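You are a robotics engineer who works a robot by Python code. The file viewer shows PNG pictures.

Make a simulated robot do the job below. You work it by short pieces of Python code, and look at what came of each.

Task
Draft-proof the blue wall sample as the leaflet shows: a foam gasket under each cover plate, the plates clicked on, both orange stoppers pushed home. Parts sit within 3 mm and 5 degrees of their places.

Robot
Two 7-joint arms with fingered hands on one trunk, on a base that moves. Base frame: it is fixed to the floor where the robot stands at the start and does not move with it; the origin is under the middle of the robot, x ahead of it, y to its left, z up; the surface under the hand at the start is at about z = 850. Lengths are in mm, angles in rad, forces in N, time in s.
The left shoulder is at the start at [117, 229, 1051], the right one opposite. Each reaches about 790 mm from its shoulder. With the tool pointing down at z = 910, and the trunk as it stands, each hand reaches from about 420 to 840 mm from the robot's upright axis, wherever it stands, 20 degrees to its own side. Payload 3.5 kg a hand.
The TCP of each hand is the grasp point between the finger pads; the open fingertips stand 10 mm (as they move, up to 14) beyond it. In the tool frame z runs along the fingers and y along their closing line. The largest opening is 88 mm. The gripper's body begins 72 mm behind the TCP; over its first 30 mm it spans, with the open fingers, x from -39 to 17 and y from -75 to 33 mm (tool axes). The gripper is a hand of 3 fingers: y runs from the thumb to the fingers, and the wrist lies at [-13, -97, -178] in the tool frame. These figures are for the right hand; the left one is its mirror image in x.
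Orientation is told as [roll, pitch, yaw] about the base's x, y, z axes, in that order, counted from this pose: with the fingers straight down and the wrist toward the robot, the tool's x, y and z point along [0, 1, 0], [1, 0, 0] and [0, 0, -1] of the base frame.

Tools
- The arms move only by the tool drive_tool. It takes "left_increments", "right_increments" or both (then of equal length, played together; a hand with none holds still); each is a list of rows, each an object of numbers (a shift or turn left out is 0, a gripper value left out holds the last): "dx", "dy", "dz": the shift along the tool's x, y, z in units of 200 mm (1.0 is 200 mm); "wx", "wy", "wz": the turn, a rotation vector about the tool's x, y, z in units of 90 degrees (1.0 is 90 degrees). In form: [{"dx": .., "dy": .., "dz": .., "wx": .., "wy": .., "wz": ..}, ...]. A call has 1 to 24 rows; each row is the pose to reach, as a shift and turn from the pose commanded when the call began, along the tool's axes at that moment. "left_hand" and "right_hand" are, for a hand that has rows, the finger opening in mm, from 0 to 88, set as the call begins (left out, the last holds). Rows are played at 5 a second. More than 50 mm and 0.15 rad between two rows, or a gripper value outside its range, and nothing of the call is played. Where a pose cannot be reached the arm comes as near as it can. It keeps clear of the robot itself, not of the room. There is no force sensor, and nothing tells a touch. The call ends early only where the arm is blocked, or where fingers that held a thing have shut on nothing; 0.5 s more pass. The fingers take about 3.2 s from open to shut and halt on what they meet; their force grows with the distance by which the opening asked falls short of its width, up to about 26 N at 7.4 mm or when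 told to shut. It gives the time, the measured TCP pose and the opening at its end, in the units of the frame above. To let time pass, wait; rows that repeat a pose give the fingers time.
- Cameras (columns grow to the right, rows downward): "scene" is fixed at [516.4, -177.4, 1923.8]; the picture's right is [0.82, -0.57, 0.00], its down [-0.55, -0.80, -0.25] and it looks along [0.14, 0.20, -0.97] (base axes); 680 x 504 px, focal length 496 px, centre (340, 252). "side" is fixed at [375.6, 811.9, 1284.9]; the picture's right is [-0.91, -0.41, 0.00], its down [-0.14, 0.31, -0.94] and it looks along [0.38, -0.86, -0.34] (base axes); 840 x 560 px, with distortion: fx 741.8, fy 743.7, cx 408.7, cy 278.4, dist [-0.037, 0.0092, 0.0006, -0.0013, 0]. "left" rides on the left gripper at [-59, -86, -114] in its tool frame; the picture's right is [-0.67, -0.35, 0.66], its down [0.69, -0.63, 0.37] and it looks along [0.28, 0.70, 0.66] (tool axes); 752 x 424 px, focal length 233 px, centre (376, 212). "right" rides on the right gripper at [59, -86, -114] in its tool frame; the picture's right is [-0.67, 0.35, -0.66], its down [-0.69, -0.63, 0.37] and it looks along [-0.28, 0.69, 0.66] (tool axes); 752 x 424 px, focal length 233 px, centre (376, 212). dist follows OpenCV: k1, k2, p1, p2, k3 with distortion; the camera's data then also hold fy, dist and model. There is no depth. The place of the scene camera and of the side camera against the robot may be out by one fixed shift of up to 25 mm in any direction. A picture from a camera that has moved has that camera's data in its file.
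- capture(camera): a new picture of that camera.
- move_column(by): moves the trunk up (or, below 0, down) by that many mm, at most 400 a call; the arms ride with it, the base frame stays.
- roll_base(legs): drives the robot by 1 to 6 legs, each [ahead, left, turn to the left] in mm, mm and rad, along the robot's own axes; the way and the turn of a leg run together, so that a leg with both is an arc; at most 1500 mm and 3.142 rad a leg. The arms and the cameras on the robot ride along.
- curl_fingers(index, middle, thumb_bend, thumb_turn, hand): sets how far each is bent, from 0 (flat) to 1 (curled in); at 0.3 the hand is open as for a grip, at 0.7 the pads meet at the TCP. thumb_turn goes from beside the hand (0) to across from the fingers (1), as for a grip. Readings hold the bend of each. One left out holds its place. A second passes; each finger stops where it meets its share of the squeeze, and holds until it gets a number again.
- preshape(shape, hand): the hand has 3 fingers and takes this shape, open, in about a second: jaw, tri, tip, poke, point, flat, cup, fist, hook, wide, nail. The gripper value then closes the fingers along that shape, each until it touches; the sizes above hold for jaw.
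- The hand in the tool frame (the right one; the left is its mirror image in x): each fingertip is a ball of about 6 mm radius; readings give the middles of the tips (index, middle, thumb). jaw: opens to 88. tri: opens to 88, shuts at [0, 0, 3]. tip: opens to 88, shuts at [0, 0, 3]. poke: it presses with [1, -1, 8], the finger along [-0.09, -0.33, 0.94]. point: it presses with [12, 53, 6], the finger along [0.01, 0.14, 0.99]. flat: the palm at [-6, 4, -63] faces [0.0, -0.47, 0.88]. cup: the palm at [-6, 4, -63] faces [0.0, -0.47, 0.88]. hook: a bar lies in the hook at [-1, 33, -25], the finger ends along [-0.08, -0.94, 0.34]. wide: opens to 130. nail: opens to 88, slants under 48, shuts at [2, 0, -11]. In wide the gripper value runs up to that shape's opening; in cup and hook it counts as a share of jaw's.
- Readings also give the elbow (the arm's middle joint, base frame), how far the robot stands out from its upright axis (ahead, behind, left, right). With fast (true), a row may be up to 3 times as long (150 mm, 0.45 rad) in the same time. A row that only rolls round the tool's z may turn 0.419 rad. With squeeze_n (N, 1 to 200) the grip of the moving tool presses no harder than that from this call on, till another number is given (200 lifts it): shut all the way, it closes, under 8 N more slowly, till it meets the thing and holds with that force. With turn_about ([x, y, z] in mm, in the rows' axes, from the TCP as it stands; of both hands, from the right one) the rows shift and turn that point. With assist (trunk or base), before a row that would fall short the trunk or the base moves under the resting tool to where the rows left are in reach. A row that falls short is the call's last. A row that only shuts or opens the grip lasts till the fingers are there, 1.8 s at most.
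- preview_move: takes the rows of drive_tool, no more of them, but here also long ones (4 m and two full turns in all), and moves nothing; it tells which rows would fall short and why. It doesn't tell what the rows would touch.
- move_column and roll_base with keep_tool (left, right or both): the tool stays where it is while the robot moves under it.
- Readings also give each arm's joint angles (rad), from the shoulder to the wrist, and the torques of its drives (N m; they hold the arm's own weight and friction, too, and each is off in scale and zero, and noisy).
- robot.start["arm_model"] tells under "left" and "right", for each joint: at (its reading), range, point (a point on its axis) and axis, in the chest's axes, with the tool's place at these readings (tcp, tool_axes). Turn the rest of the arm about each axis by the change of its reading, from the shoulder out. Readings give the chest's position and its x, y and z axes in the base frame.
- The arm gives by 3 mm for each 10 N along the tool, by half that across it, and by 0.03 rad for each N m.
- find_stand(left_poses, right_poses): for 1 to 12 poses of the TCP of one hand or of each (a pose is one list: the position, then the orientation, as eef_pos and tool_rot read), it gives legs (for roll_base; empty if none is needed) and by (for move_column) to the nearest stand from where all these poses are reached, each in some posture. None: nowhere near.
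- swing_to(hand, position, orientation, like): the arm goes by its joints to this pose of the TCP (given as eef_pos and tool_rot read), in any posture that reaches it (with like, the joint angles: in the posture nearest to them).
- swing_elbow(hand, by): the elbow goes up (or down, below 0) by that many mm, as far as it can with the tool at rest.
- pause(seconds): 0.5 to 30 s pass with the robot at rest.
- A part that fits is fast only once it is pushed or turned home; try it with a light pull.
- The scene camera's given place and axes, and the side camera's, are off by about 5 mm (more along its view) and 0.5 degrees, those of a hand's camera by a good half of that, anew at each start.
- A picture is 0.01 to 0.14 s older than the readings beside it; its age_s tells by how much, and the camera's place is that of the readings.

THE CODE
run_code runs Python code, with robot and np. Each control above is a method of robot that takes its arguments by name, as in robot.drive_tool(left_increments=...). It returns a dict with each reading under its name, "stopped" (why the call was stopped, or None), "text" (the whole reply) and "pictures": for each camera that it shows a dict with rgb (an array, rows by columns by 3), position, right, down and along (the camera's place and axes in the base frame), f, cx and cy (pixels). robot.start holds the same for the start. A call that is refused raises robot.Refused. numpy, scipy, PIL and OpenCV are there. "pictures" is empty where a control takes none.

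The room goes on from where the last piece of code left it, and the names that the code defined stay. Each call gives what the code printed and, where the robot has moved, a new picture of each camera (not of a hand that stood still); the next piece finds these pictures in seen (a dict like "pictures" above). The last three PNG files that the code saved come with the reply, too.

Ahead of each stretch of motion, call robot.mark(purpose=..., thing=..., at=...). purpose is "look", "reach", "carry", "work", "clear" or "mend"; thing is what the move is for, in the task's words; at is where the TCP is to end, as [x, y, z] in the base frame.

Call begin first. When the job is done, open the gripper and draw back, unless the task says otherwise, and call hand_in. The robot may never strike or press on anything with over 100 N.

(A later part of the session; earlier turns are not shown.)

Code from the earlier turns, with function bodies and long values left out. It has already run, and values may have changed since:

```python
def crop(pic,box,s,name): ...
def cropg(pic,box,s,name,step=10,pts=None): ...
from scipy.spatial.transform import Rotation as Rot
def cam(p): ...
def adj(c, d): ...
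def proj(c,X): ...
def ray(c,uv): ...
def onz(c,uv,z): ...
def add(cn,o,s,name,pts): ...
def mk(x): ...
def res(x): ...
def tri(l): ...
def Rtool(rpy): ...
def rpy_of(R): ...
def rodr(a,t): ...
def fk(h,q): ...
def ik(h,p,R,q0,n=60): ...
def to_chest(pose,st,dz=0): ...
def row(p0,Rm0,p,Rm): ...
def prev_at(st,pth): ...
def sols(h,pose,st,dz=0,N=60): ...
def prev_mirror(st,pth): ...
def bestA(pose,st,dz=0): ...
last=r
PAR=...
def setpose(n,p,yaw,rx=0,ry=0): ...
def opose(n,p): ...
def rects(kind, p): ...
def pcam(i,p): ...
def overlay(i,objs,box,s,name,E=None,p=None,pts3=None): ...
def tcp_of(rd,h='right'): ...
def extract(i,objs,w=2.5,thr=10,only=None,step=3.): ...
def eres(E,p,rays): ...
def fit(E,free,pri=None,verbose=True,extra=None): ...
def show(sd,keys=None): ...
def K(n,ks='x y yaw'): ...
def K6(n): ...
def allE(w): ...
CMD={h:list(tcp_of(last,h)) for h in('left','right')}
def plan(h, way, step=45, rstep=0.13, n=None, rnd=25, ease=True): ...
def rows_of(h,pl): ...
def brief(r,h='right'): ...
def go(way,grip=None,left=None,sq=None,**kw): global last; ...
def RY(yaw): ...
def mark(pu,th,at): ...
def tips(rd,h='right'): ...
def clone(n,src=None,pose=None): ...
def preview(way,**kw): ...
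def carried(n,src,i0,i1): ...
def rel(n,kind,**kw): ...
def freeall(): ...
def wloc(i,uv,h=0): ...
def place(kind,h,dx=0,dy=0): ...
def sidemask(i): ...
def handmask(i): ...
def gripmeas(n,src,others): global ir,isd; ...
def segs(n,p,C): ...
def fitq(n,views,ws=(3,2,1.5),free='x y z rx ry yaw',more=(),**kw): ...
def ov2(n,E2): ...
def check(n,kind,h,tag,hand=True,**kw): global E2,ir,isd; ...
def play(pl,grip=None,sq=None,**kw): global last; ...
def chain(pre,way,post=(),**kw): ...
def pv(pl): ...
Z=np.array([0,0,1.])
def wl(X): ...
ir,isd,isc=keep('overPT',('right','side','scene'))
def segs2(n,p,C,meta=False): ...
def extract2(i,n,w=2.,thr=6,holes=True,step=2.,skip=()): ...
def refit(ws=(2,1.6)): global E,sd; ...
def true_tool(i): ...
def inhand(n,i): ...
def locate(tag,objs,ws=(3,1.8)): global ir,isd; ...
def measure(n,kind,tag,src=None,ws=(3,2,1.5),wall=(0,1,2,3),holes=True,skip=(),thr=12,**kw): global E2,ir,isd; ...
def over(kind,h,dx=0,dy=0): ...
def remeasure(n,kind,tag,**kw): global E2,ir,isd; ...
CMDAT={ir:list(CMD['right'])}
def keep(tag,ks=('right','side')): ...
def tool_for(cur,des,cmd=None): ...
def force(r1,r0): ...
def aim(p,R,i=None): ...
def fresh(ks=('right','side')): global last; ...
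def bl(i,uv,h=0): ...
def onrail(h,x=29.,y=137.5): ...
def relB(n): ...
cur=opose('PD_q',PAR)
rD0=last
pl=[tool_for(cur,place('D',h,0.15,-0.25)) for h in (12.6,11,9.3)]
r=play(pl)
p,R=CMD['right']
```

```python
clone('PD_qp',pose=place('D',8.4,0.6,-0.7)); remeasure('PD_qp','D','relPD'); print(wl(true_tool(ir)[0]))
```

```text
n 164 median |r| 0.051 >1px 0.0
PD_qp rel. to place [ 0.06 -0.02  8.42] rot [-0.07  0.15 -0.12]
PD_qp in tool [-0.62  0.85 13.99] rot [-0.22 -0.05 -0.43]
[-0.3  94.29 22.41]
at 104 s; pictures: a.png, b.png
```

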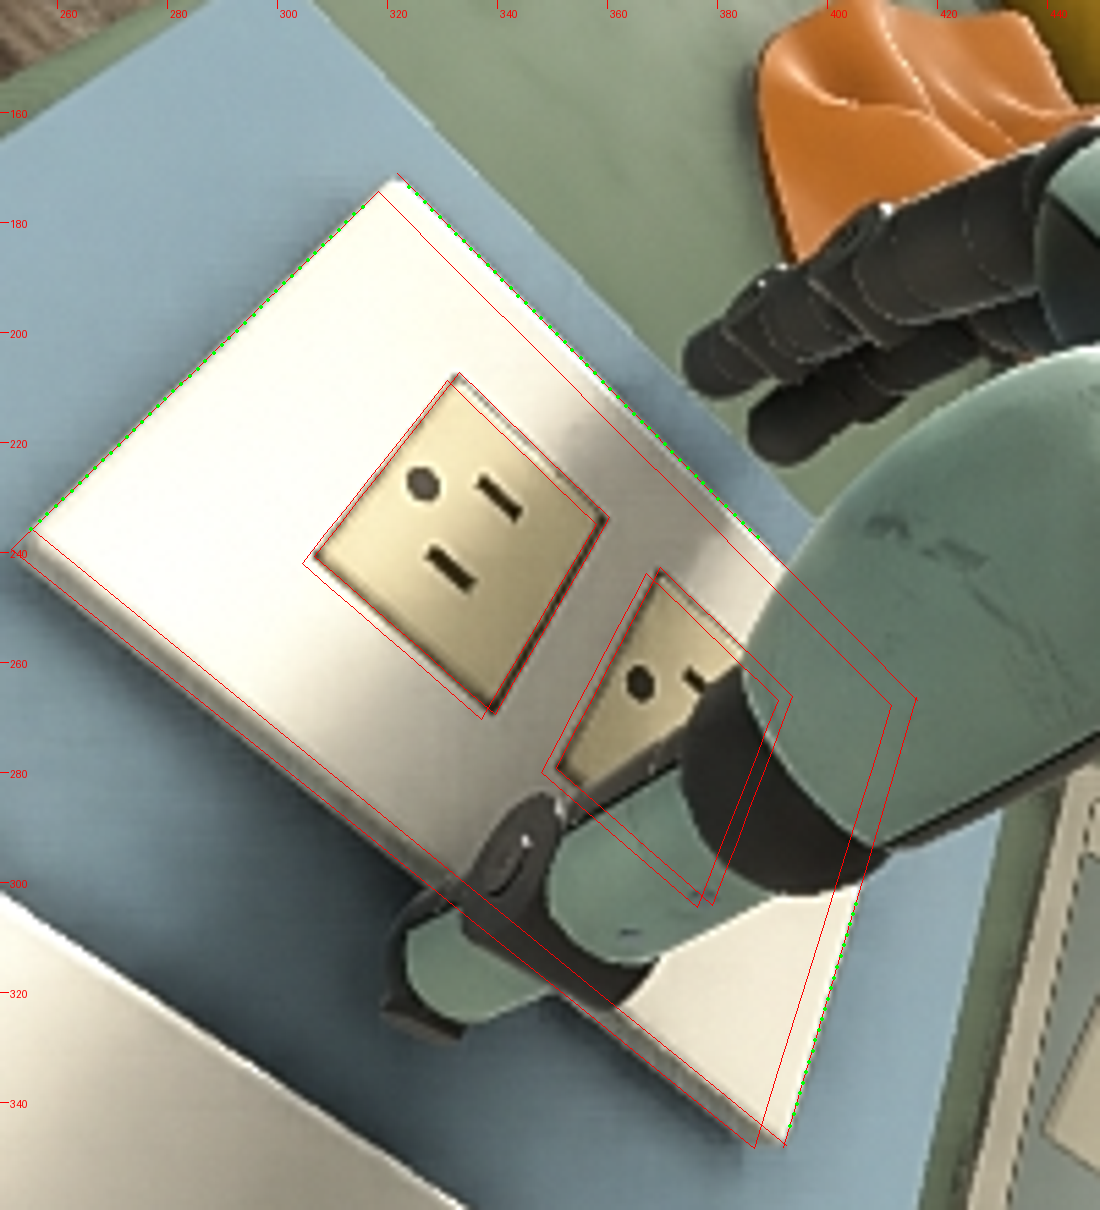

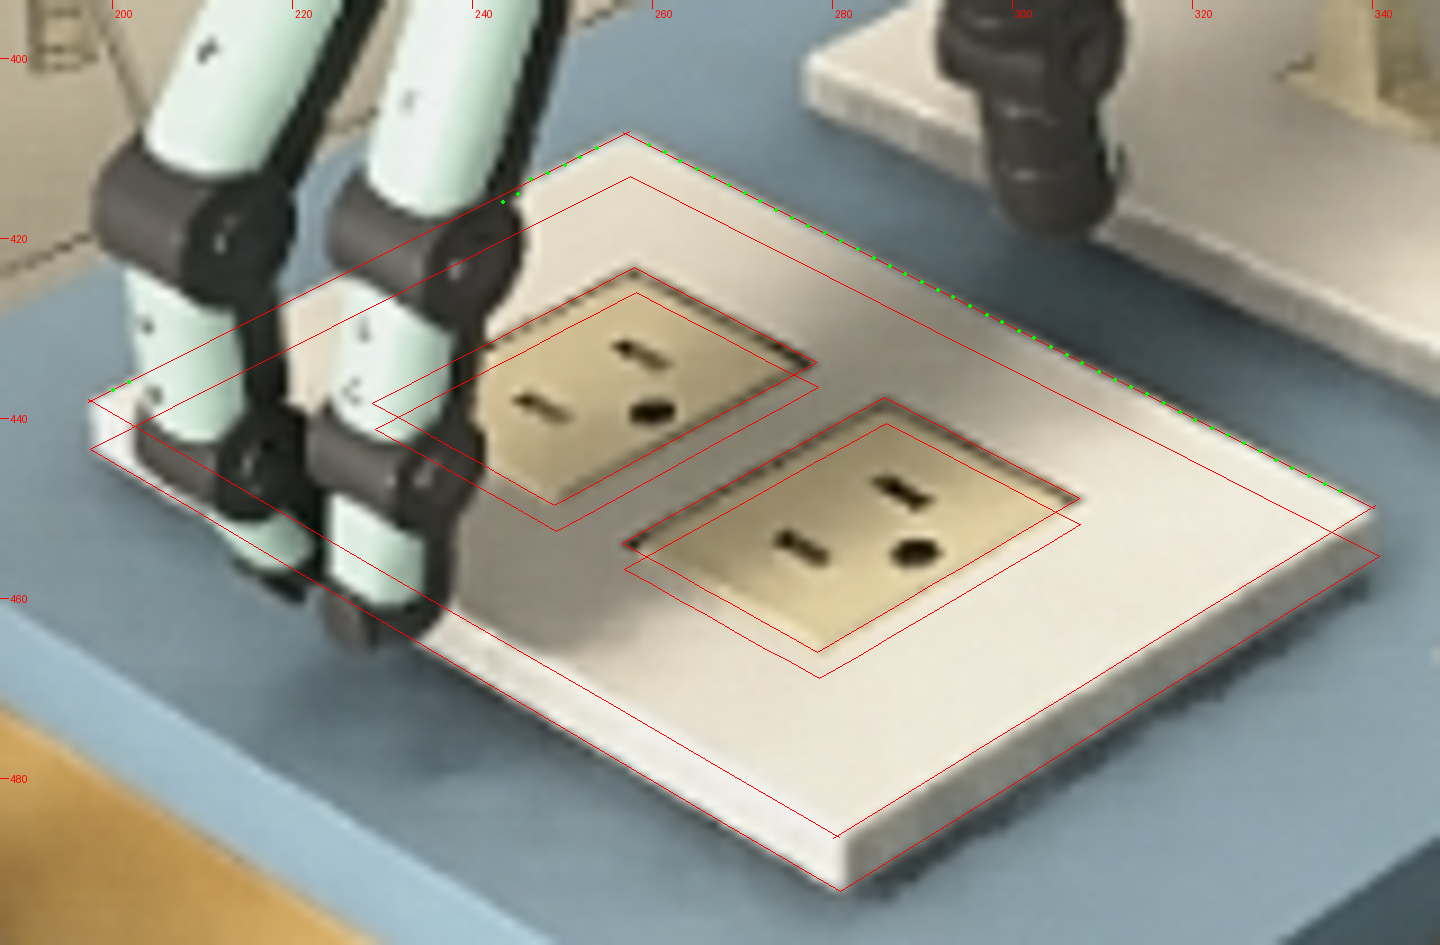

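```python
IFREE=ir
mark('work','outlet cover plate',over('D',10.5,-1)[0])
r0=play([over('D',22,-1)],grip=42,sq=200)
r=play([over('D',h,-1) for h in (19,16,13,10.5)]); force(r,r0)
```

```text
t 105.0 stopped None pos [714.5 345.5 918.9] rpy [-0.17  0.11 73.85] err [-0.37 -1.29 -0.2 ] [-0.14 -0.25 -0.07] w 49.6 tips [[4.9, 28.7, 3.6], [-8.5, 30.3, 3.6], [0.3, -31.1, 3.1]] 
   q [2.185, 0.592, -1.642, 1.415, 2.073, -0.859, 0.435] tau [14.88, 5.04, 5.71, -1.94, -0.02, 0.3, 0.05] elbow [628.0, -30.3, 1143.9] chest [239.9, 127.1, 1031.1]
t 106.2 stopped None pos [713.8 346.5 914.3] rpy [-0.23 -0.11 73.91] err [-1.07 -0.29  6.7 ] [ 0.07 -0.37 -0.01] w 41.8 tips [[4.7, 26.4, 3.2], [-8.9, 26.8, 2.9], [-0.4, -28.1, 1.8]] 
   q [2.173, 0.583, -1.644, 1.41, 2.058, -0.846, 0.436] tau [6.88, 0.36, -0.29, 1.71, 0.34, -0.97, -0.04] elbow [631.2, -28.0, 1141.3] chest [239.5, 124.3, 1031.5]
force on hand [ 2.3  -0.06 17.11]
at 106 s; pictures: scene, right, side
```

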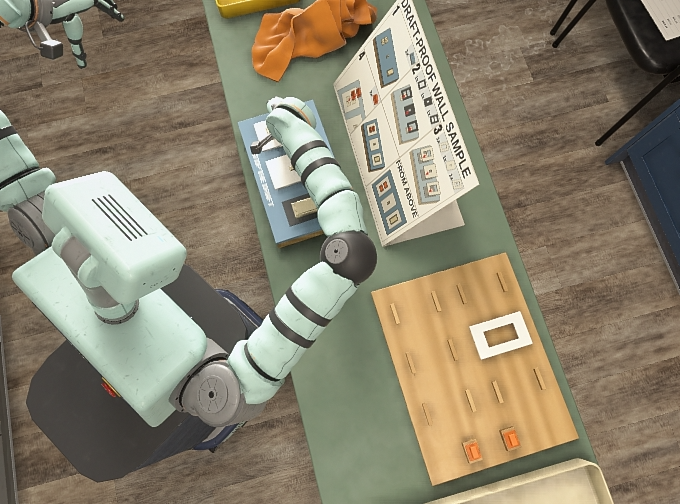

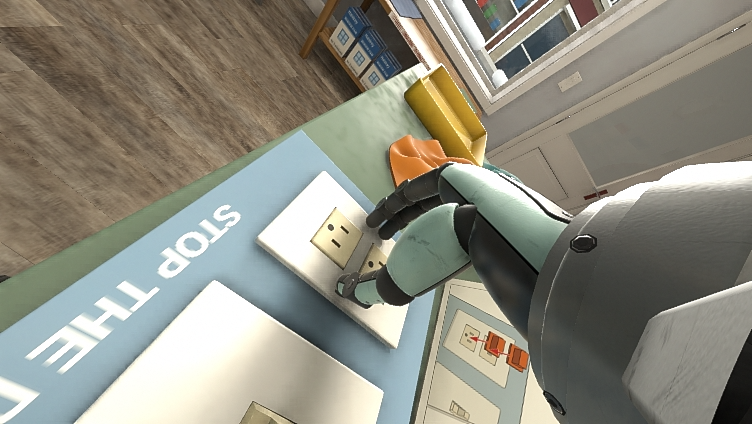

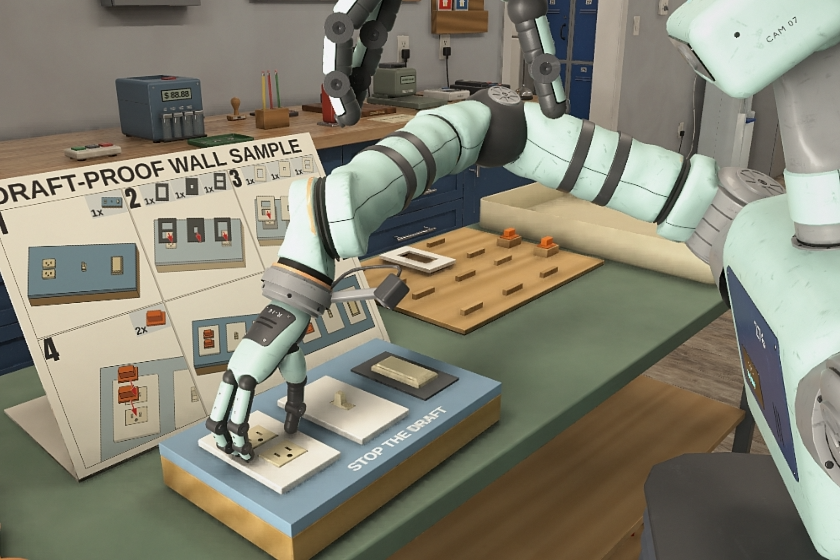

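```python
clone('PD_qp',pose=place('D',7.4,0,0)); remeasure('PD_qp','D','prsPD'); print(wl(true_tool(ir)[0]))
```

```text
n 142 median |r| 0.049 >1px 0.007
PD_qp rel. to place [-0.17  0.46  7.24] rot [ 0.01  0.02 -0.02]
PD_qp in tool [-0.97  0.46 10.33] rot [-0.08  0.27  0.23]
[-0.99 95.19 17.56]
at 106 s; pictures: a.png, b.png
```

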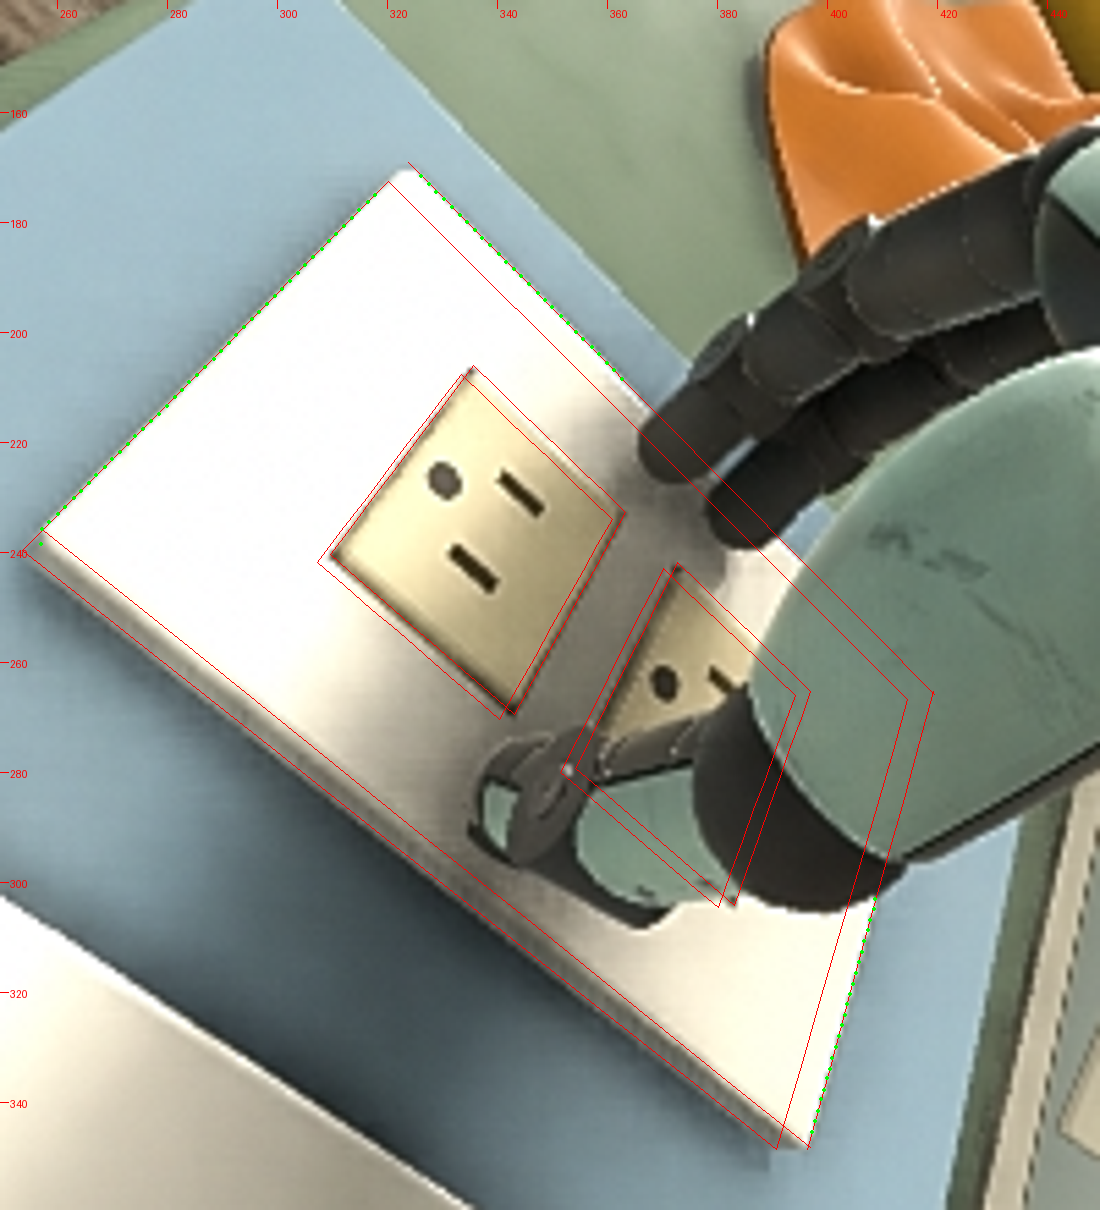

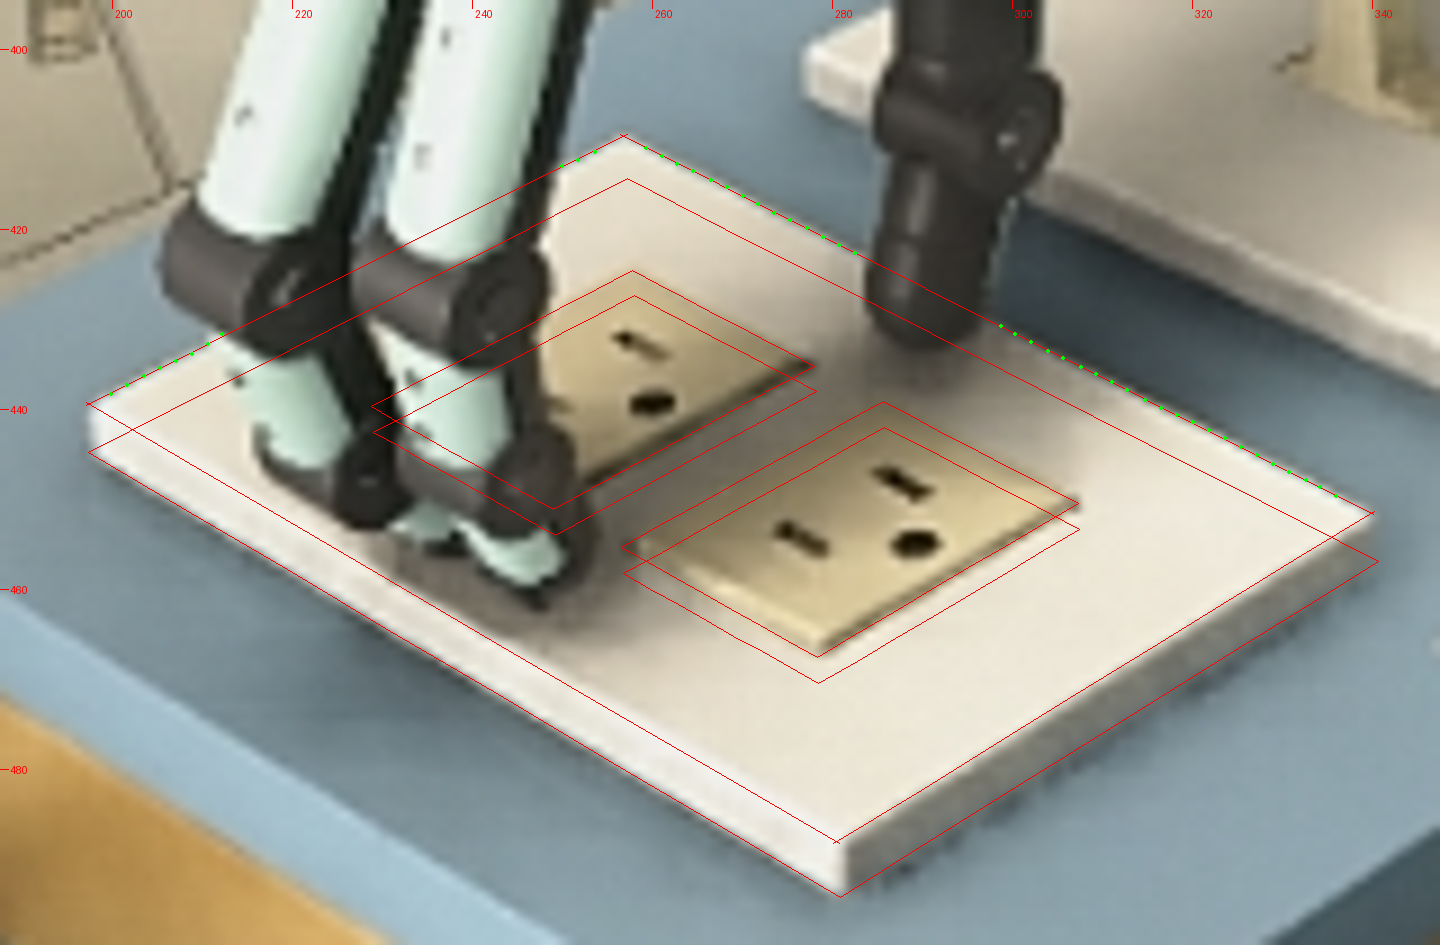

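```python
mark('work','outlet cover plate',over('D',12,-1)[0])
play([over('D',16,-1,0.4),over('D',21.5,-1,0.4)])
hi=over('D',22,-1,0.6)
play([hi],grip=78)
r0=play([over('D',h,-1,0.6) for h in (17,12.5,10.8)])
print(last['right_gripper_width'])
```

```text
t 107.2 stopped None pos [713.8 347.5 917.9] rpy [-0.17  0.11 73.85] err [-1.18  0.33 -0.7 ] [-0.14 -0.25 -0.07] w 42.5 tips [[5.7, 27.4, 4.4], [-9.1, 27.2, 4.0], [0.6, -27.6, 1.6]] 
   q [2.178, 0.586, -1.635, 1.408, 2.068, -0.864, 0.435] tau [14.2, 4.18, 5.78, -2.29, -0.05, 0.26, 0.02] elbow [629.4, -27.2, 1142.7] chest [241.3, 125.7, 1031.4]
t 108.2 stopped None pos [715.4 348.9 917.6] rpy [-0.17  0.11 73.85] err [ 0.37  1.53 -1.5 ] [-0.14 -0.25 -0.07] w 77.0 tips [[4.9, 45.6, 3.0], [-9.2, 44.8, 3.1], [0.2, -46.0, 2.1]] 
   q [2.178, 0.583, -1.635, 1.403, 2.072, -0.866, 0.433] tau [14.75, 4.91, 5.69, -1.97, -0.06, 0.31, 0.06] elbow [629.4, -27.2, 1142.7] chest [241.5, 125.9, 1031.5]
t 109.1 stopped None pos [714.3 347.7 908.4] rpy [-0.17  0.   73.85] err [-0.73  0.33  0.5 ] [-0.03 -0.29 -0.07] w 77.0 tips [[4.9, 45.6, 3.0], [-9.2, 44.8, 3.1], [0.2, -46.0, 2.1]] 
   q [2.162, 0.581, -1.646, 1.417, 2.039, -0.84, 0.443] tau [13.7, 4.85, 5.14, -1.68, -0.12, 0.23, 0.01] elbow [633.9, -24.8, 1139.8] chest [241.2, 125.8, 1031.5]
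77.0
at 109 s; pictures: scene, right, side
```

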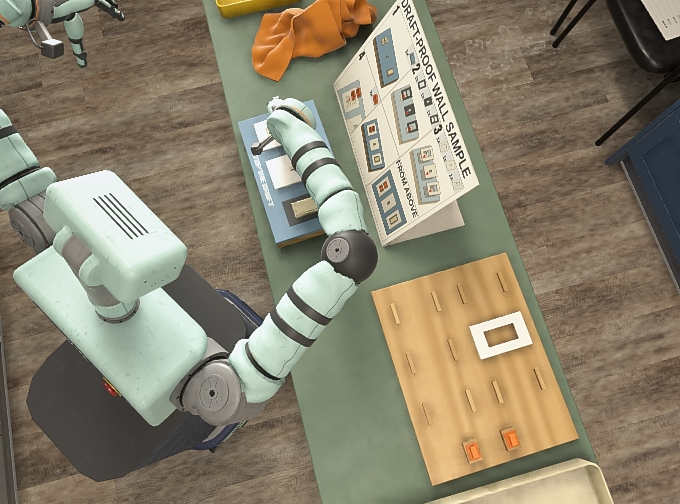

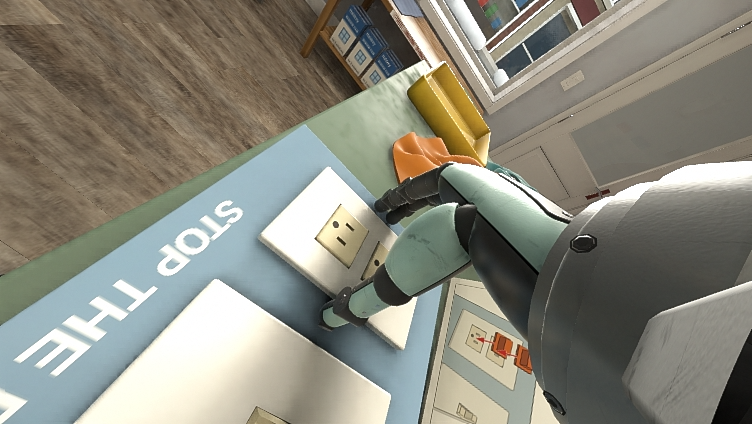

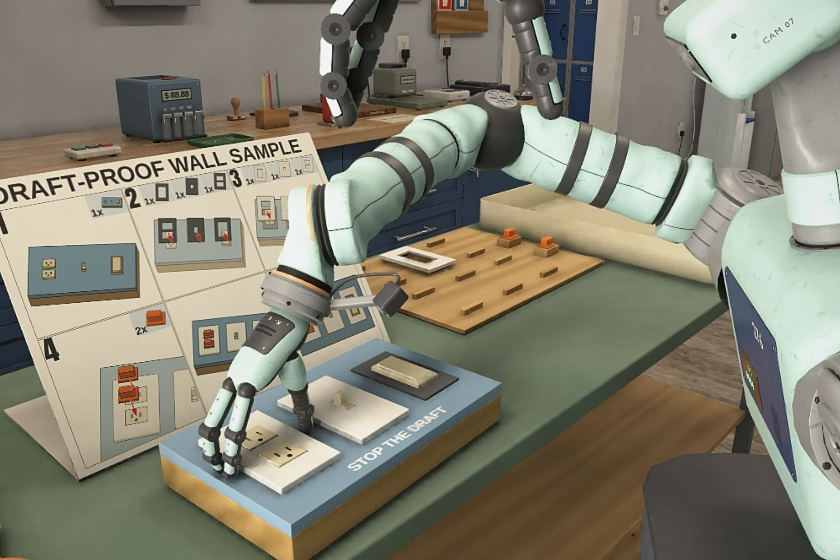

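```python
remeasure('PD_qp','D','prePullD'); print(wl(true_tool(ir)[0]))
```

```text
n 148 median |r| 0.076 >1px 0.007
PD_qp rel. to place [-0.19  0.07  7.21] rot [ 0.47 -0.13  0.05]
PD_qp in tool [-0.86 -0.73  3.42] rot [0.54 0.07 0.26]
[-0.86 96.   10.63]
at 109 s; pictures: a.png, b.png
```

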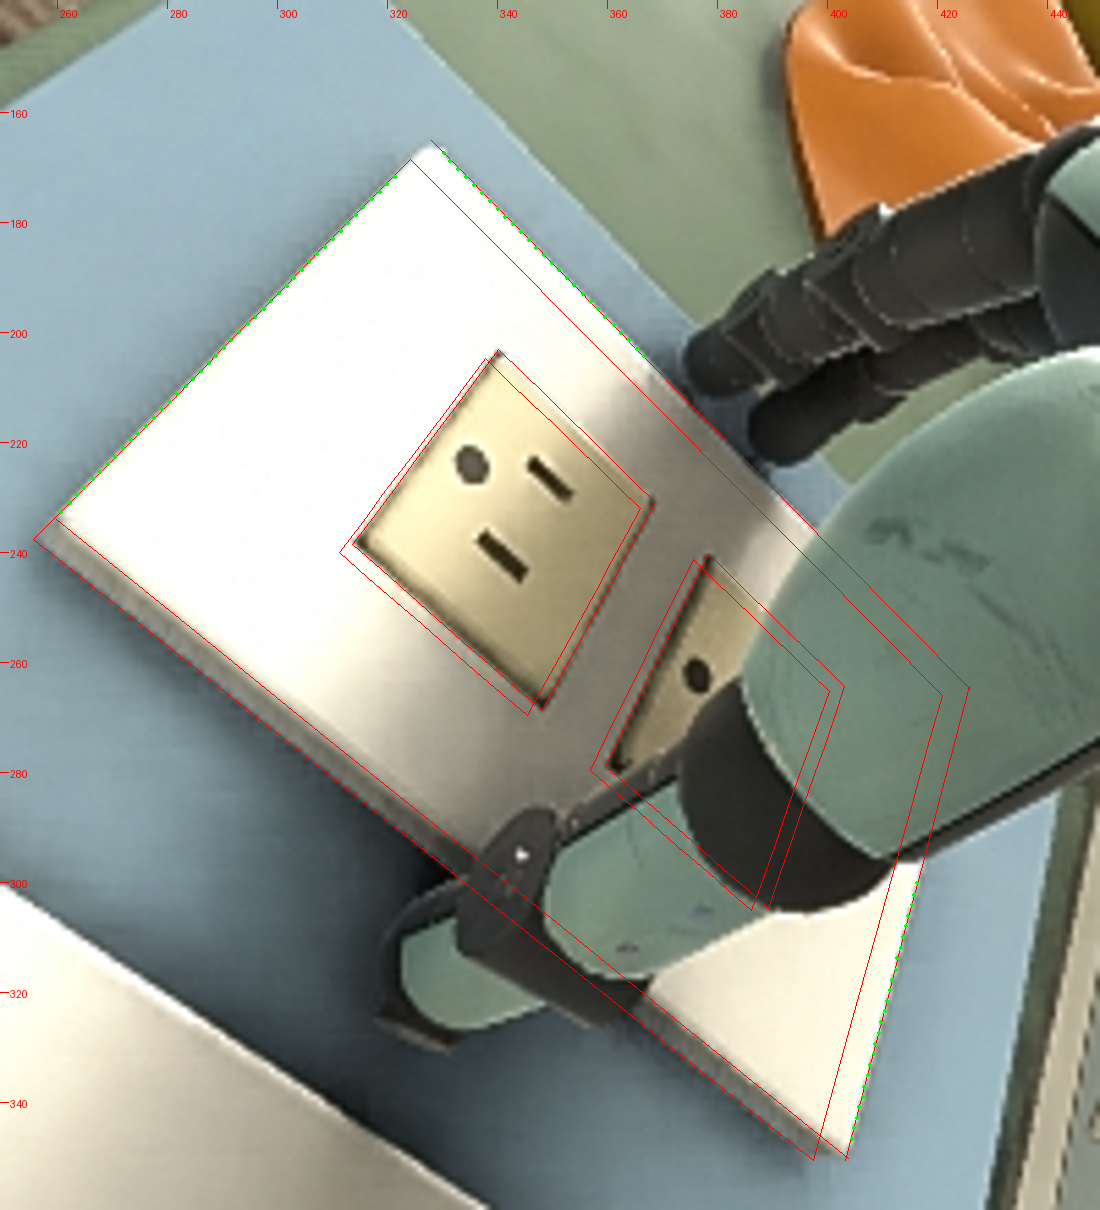

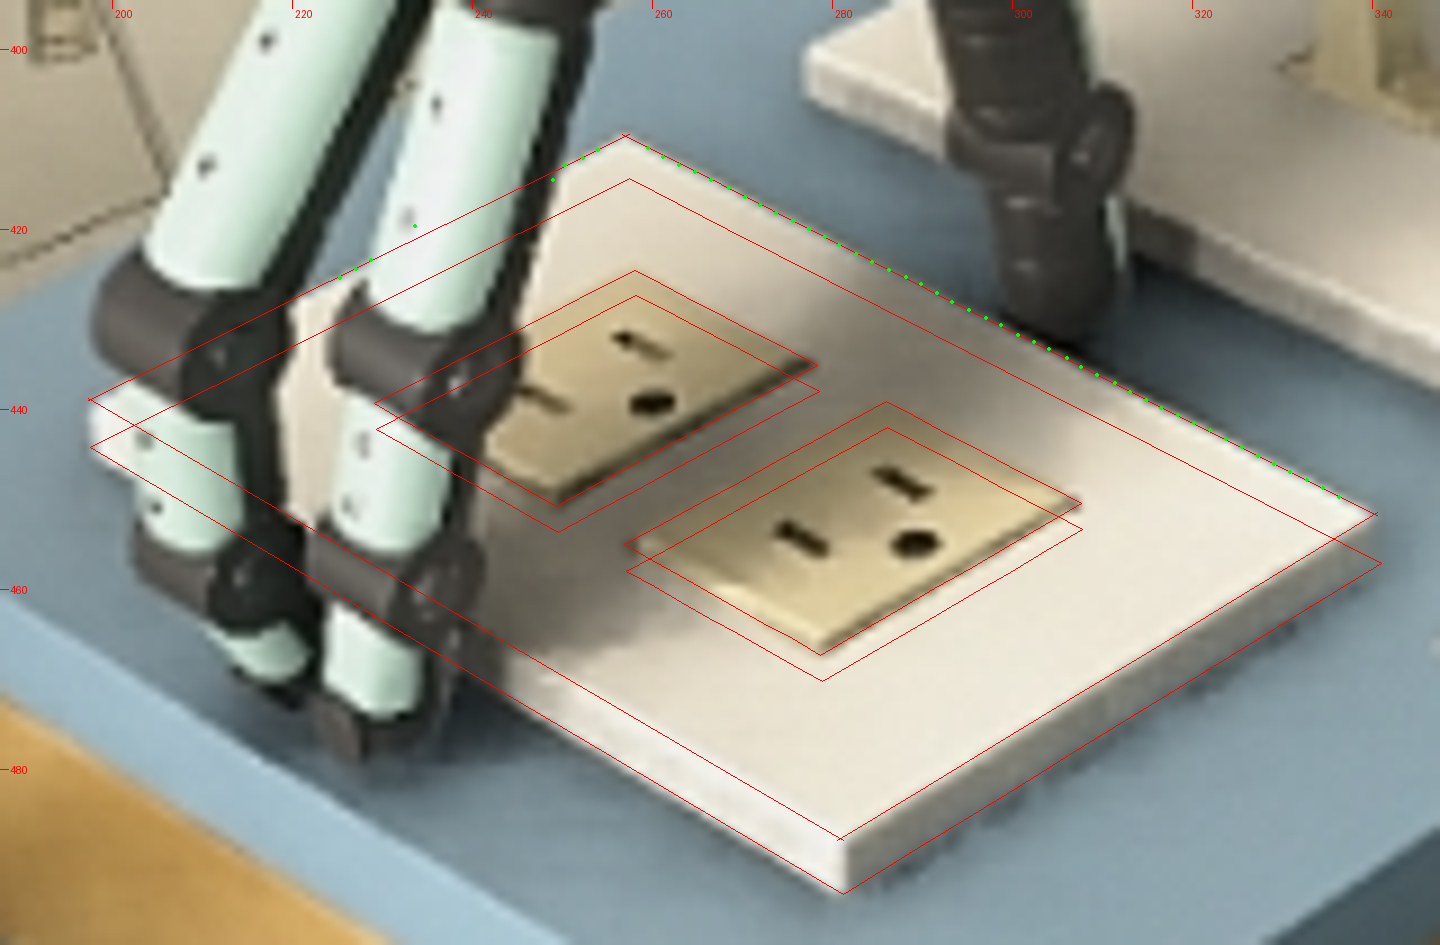

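```python
lo=over('D',10.0,-1,0.3)
r1=play([lo,lo],grip=63,sq=6); force(r1,r0)
r2=play([(lo[0]+Z*1.3,lo[1]),(lo[0]+Z*2.6,lo[1])]); force(r2,r1); force(r2,r0)
```

```text
t 110.3 stopped None pos [714.4 347.5 908.2] rpy [-0.17 -0.11 73.91] err [-0.55  0.42  1.1 ] [ 0.08 -0.32 -0.01] w 65.5 tips [[4.7, 38.3, 2.6], [-9.8, 38.8, 4.2], [-0.9, -40.6, 1.6]] 
   q [2.162, 0.583, -1.646, 1.417, 2.037, -0.838, 0.443] tau [14.26, 4.39, 5.33, -1.55, -0.14, 0.41, 0.12] elbow [633.9, -24.8, 1139.8] chest [241.3, 125.6, 1031.5]
force on hand [ 0.28 -1.02 -0.32]
t 111.1 stopped None pos [715.8 346.8 908.8] rpy [-0.17  0.11 73.91] err [ 0.85 -0.28 -0.9 ] [-0.14 -0.25 -0.01] w 65.6 tips [[5.1, 38.7, 4.8], [-9.8, 38.8, 4.2], [-0.9, -40.6, 1.6]] 
   q [2.164, 0.583, -1.642, 1.415, 2.044, -0.846, 0.442] tau [16.49, 4.69, 6.97, -3.09, -0.19, 0.65, 0.04] elbow [633.9, -24.8, 1139.8] chest [241.6, 125.7, 1031.4]
force on hand [-1.13 -1.7  -3.71]
force on hand [-0.85 -2.72 -4.03]
at 111 s; pictures: scene, right, side
```

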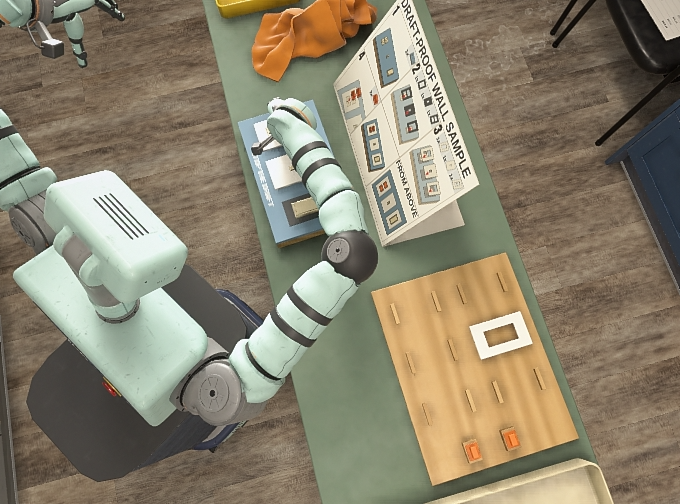

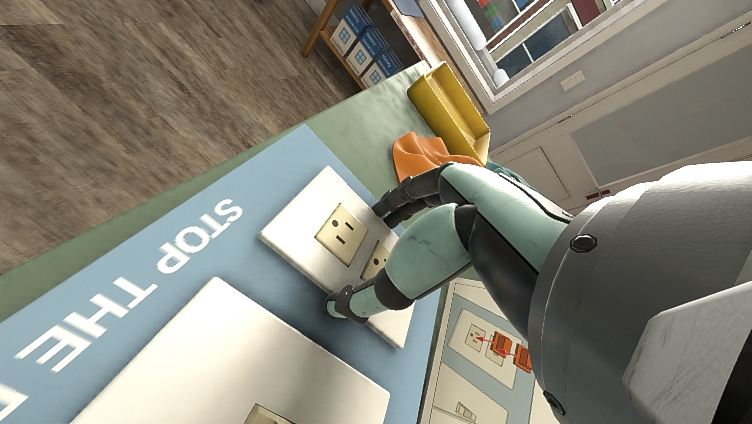

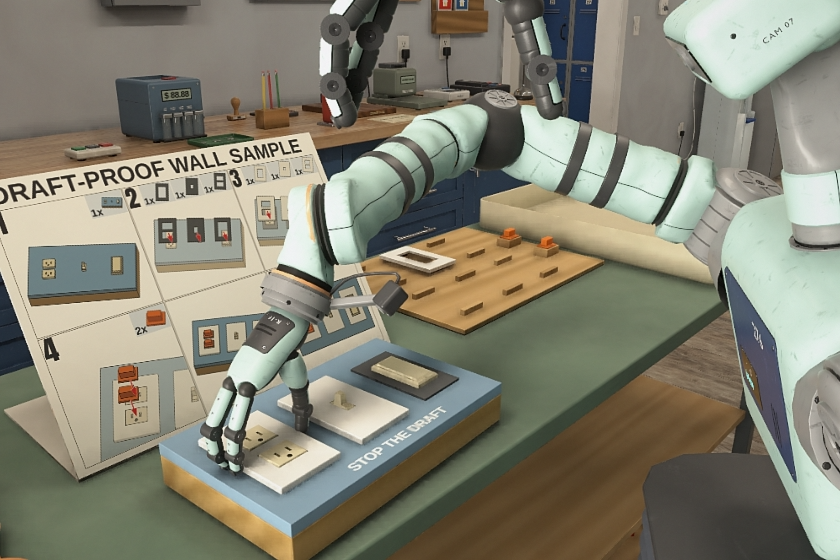

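```python
remeasure('PD_qp','D','pullD'); print(wl(true_tool(ir)[0]))
```

```text
n 144 median |r| 0.048 >1px 0.007
PD_qp rel. to place [-0.    0.34  7.09] rot [-0.12  0.09 -0.13]
PD_qp in tool [-0.34  0.18  3.92] rot [0.07 0.27 0.06]
[-0.15 95.38 11.01]
at 111 s; pictures: a.png, b.png
```

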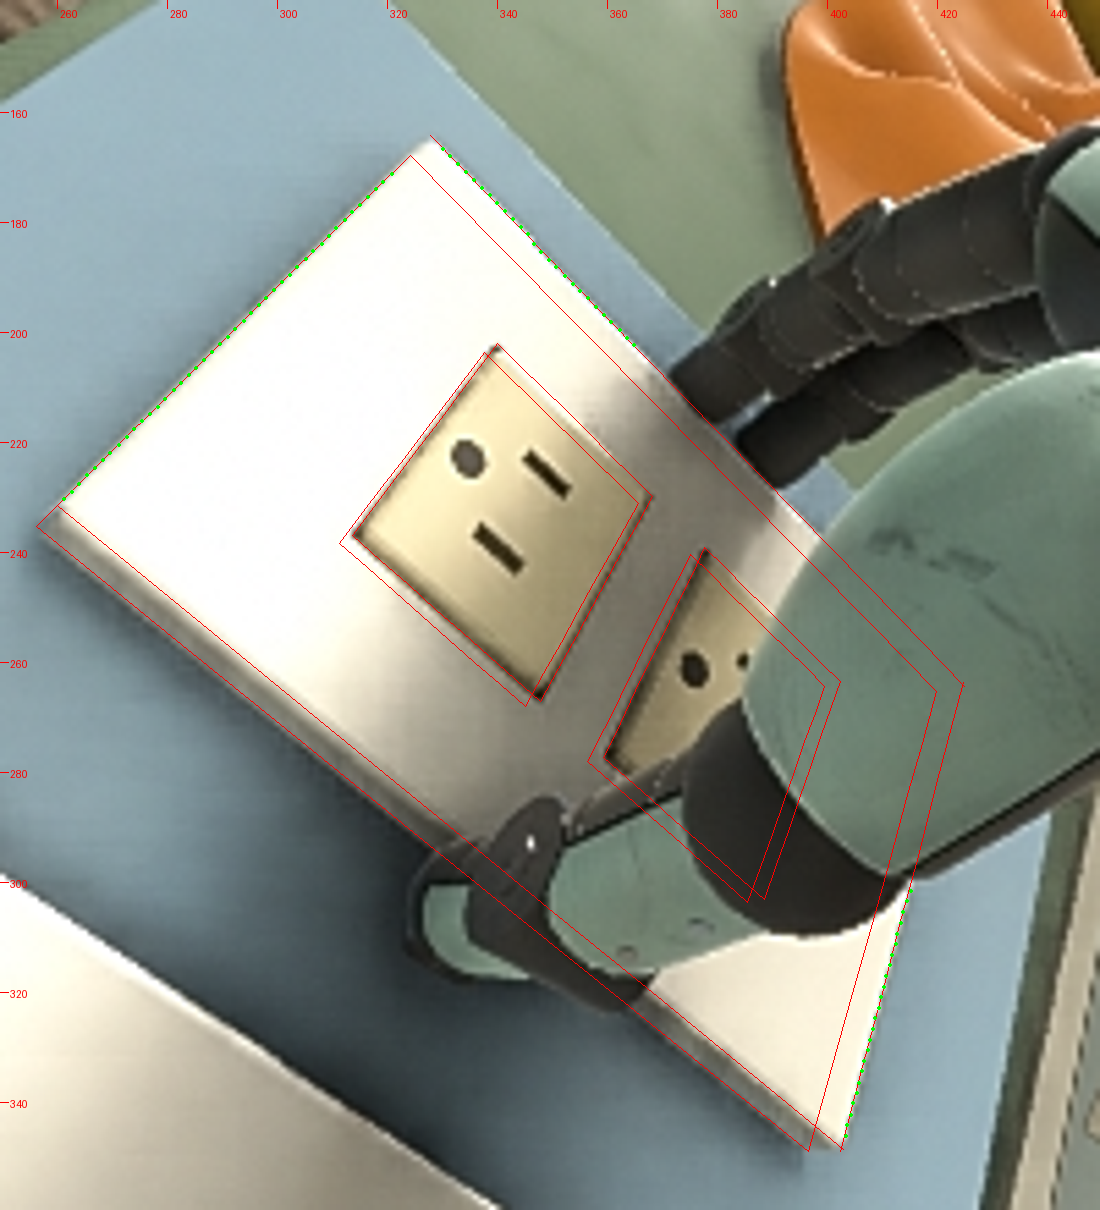

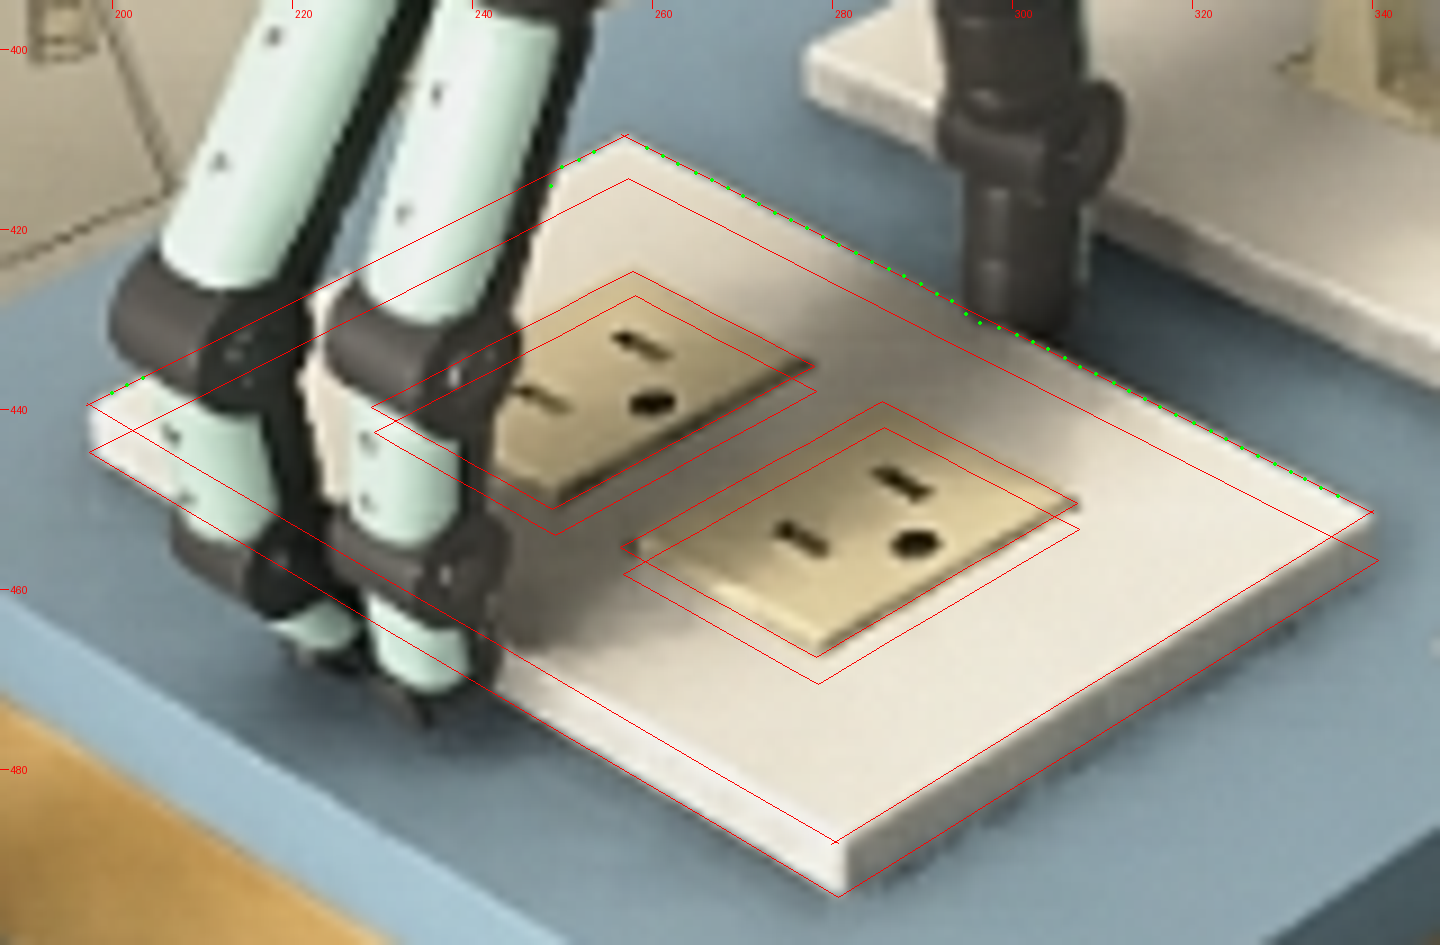

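```python
tR,RR_=opose('PR_q0',PAR); print(tR,Rot.from_matrix(RR_).as_euler('xyz',degrees=True))
print(CMDAT[86][0],true_tool(86)[0])
```

```text
[ 839.83 -287.85  871.04] [  0.05  -0.16 -18.13]
[ 829.05 -172.38  874.59] [ 828.01 -172.97  874.53]
at 111 s; pictures: none, as the robot has not moved
```

```python
PLATES=['PT_qp','PD_qp']
IW=IFREE; IFREE=86
hov=aim(tR+Z*22+RR_@np.array([-1,0,0]),RY(71.87))
p,R=CMD['right']
rel0=(p-Z*0.8,R)
sv=CMD['right']; CMD['right']=list(rel0)
pl=chain([(p+Z*8,R)],[(np.r_[p[:2]+[-4,-12],955],R),([660,-10,958],RY(73)),([750,-150,945],RY(72.5)),(hov[0]+Z*20,hov[1]),hov],rnd=30)
CMD['right']=sv
print(len(pl)); print(np.array([x[0] for x in pl]).round(0))
ok=pv(pl)
if ok:
    mark('clear','outlet cover plate',p+Z*8)
    play([rel0],grip=80,sq=200)
    mark('reach','rocker cover plate',tR+Z*1.2)
    play(pl)
```

```text
19
[[ 715.  347.  918.]
 [ 713.  340.  938.]
 [ 707.  309.  955.]
 [ 701.  266.  956.]
 [ 694.  223.  956.]
 [ 688.  180.  956.]
 [ 682.  137.  957.]
 [ 675.   94.  957.]
 [ 669.   51.  957.]
 [ 664.    8.  958.]
 [ 674.  -32.  956.]
 [ 697.  -68.  953.]
 [ 721. -105.  949.]
 [ 744. -141.  945.]
 [ 768. -177.  939.]
 [ 791. -213.  930.]
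 [ 814. -249.  922.]
 [ 835. -281.  909.]
 [ 838. -286.  893.]]
19 every row is in reach
t 112.2 stopped None pos [715.8 346.9 908.8] rpy [-0.17  0.11 73.85] err [ 0.85 -0.18 -0.1 ] [-0.14 -0.25 -0.07] w 79.5 tips [[5.6, 46.7, 3.2], [-9.1, 45.5, 3.1], [-0.1, -46.5, 2.3]] 
   q [2.164, 0.583, -1.642, 1.415, 2.042, -0.846, 0.442] tau [14.79, 5.0, 5.61, -1.89, -0.06, 0.29, 0.05] elbow [633.9, -24.8, 1139.8] chest [241.5, 125.9, 1031.5]
t 117.0 stopped None pos [ 838.6 -289.7  892. ] rpy [-0.23  0.11 72.08] err [ 0.31 -3.2  -0.99] [-0.16 -0.07  0.29] w 79.5 tips [[5.6, 46.7, 3.2], [-9.1, 45.5, 3.1], [-0.1, -46.5, 2.3]] 
   q [1.211, 1.555, -0.833, 0.909, 2.813, -1.798, -0.796] tau [9.24, 10.05, 4.6, 0.04, 0.22, 0.28, 0.07] elbow [531.3, -329.4, 1050.7] chest [240.0, 123.7, 1029.8]
at 117 s; pictures: scene, right, side
```

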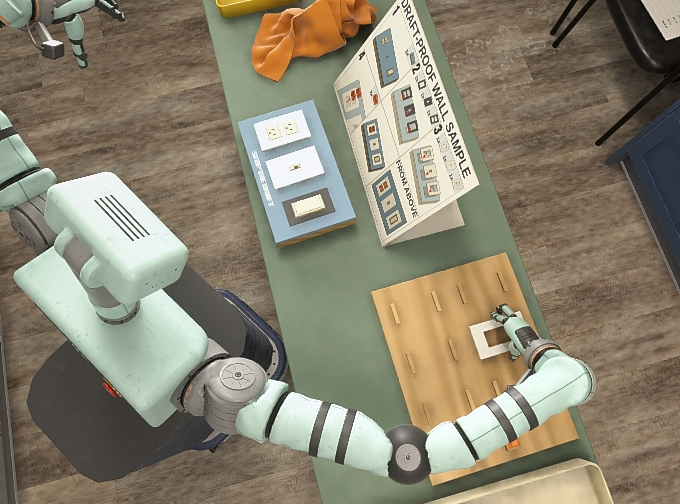

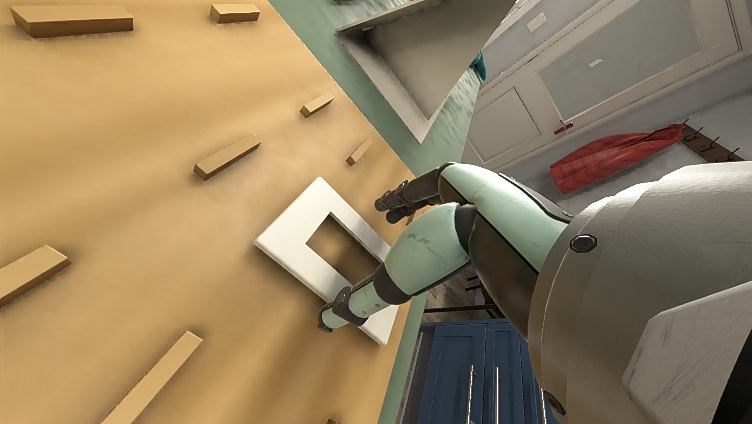

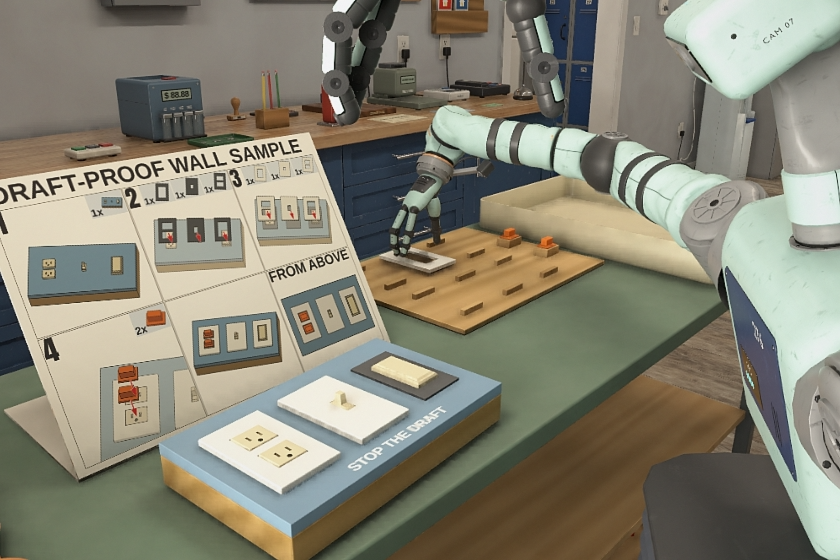

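```python
locate('hovPRb',['PR_q0'],ws=(5,3,1.8)); inhand('PR_q0',ir); print(true_tool(ir)[0],CMDAT[ir][0])
clone('PR_q1','PR_q0'); E2,s2=fitq('PR_q1',[ir,isd],(3,2,1.5),thr=15); inhand('PR_q1',ir); print(opose('PR_q1',PAR)[0])
overlay(ir,['PR_q0','B'],(230,140,450,370),5,'a.png',E2,pts3=tips(last))
```

```text
pic104 0=-0.40(0.29) 1=-0.24(0.26) 2=-1.01(0.23) 3=0.01(0.09) 4=0.07(0.09) 5=0.09(0.07)
PR_q0 in tool [-1.52  2.84 21.65] rot [ 0.12 -0.02 -0.23]
[ 837.47 -290.04  892.69] [ 838.29 -286.5   892.99]
n 235 median |r| 0.106 >1px 0.009
PR_q1 in tool [-1.64  2.89 21.76] rot [ 0.29  0.04 -0.38]
[ 839.96 -287.83  870.93]
at 117 s; pictures: a.png
```

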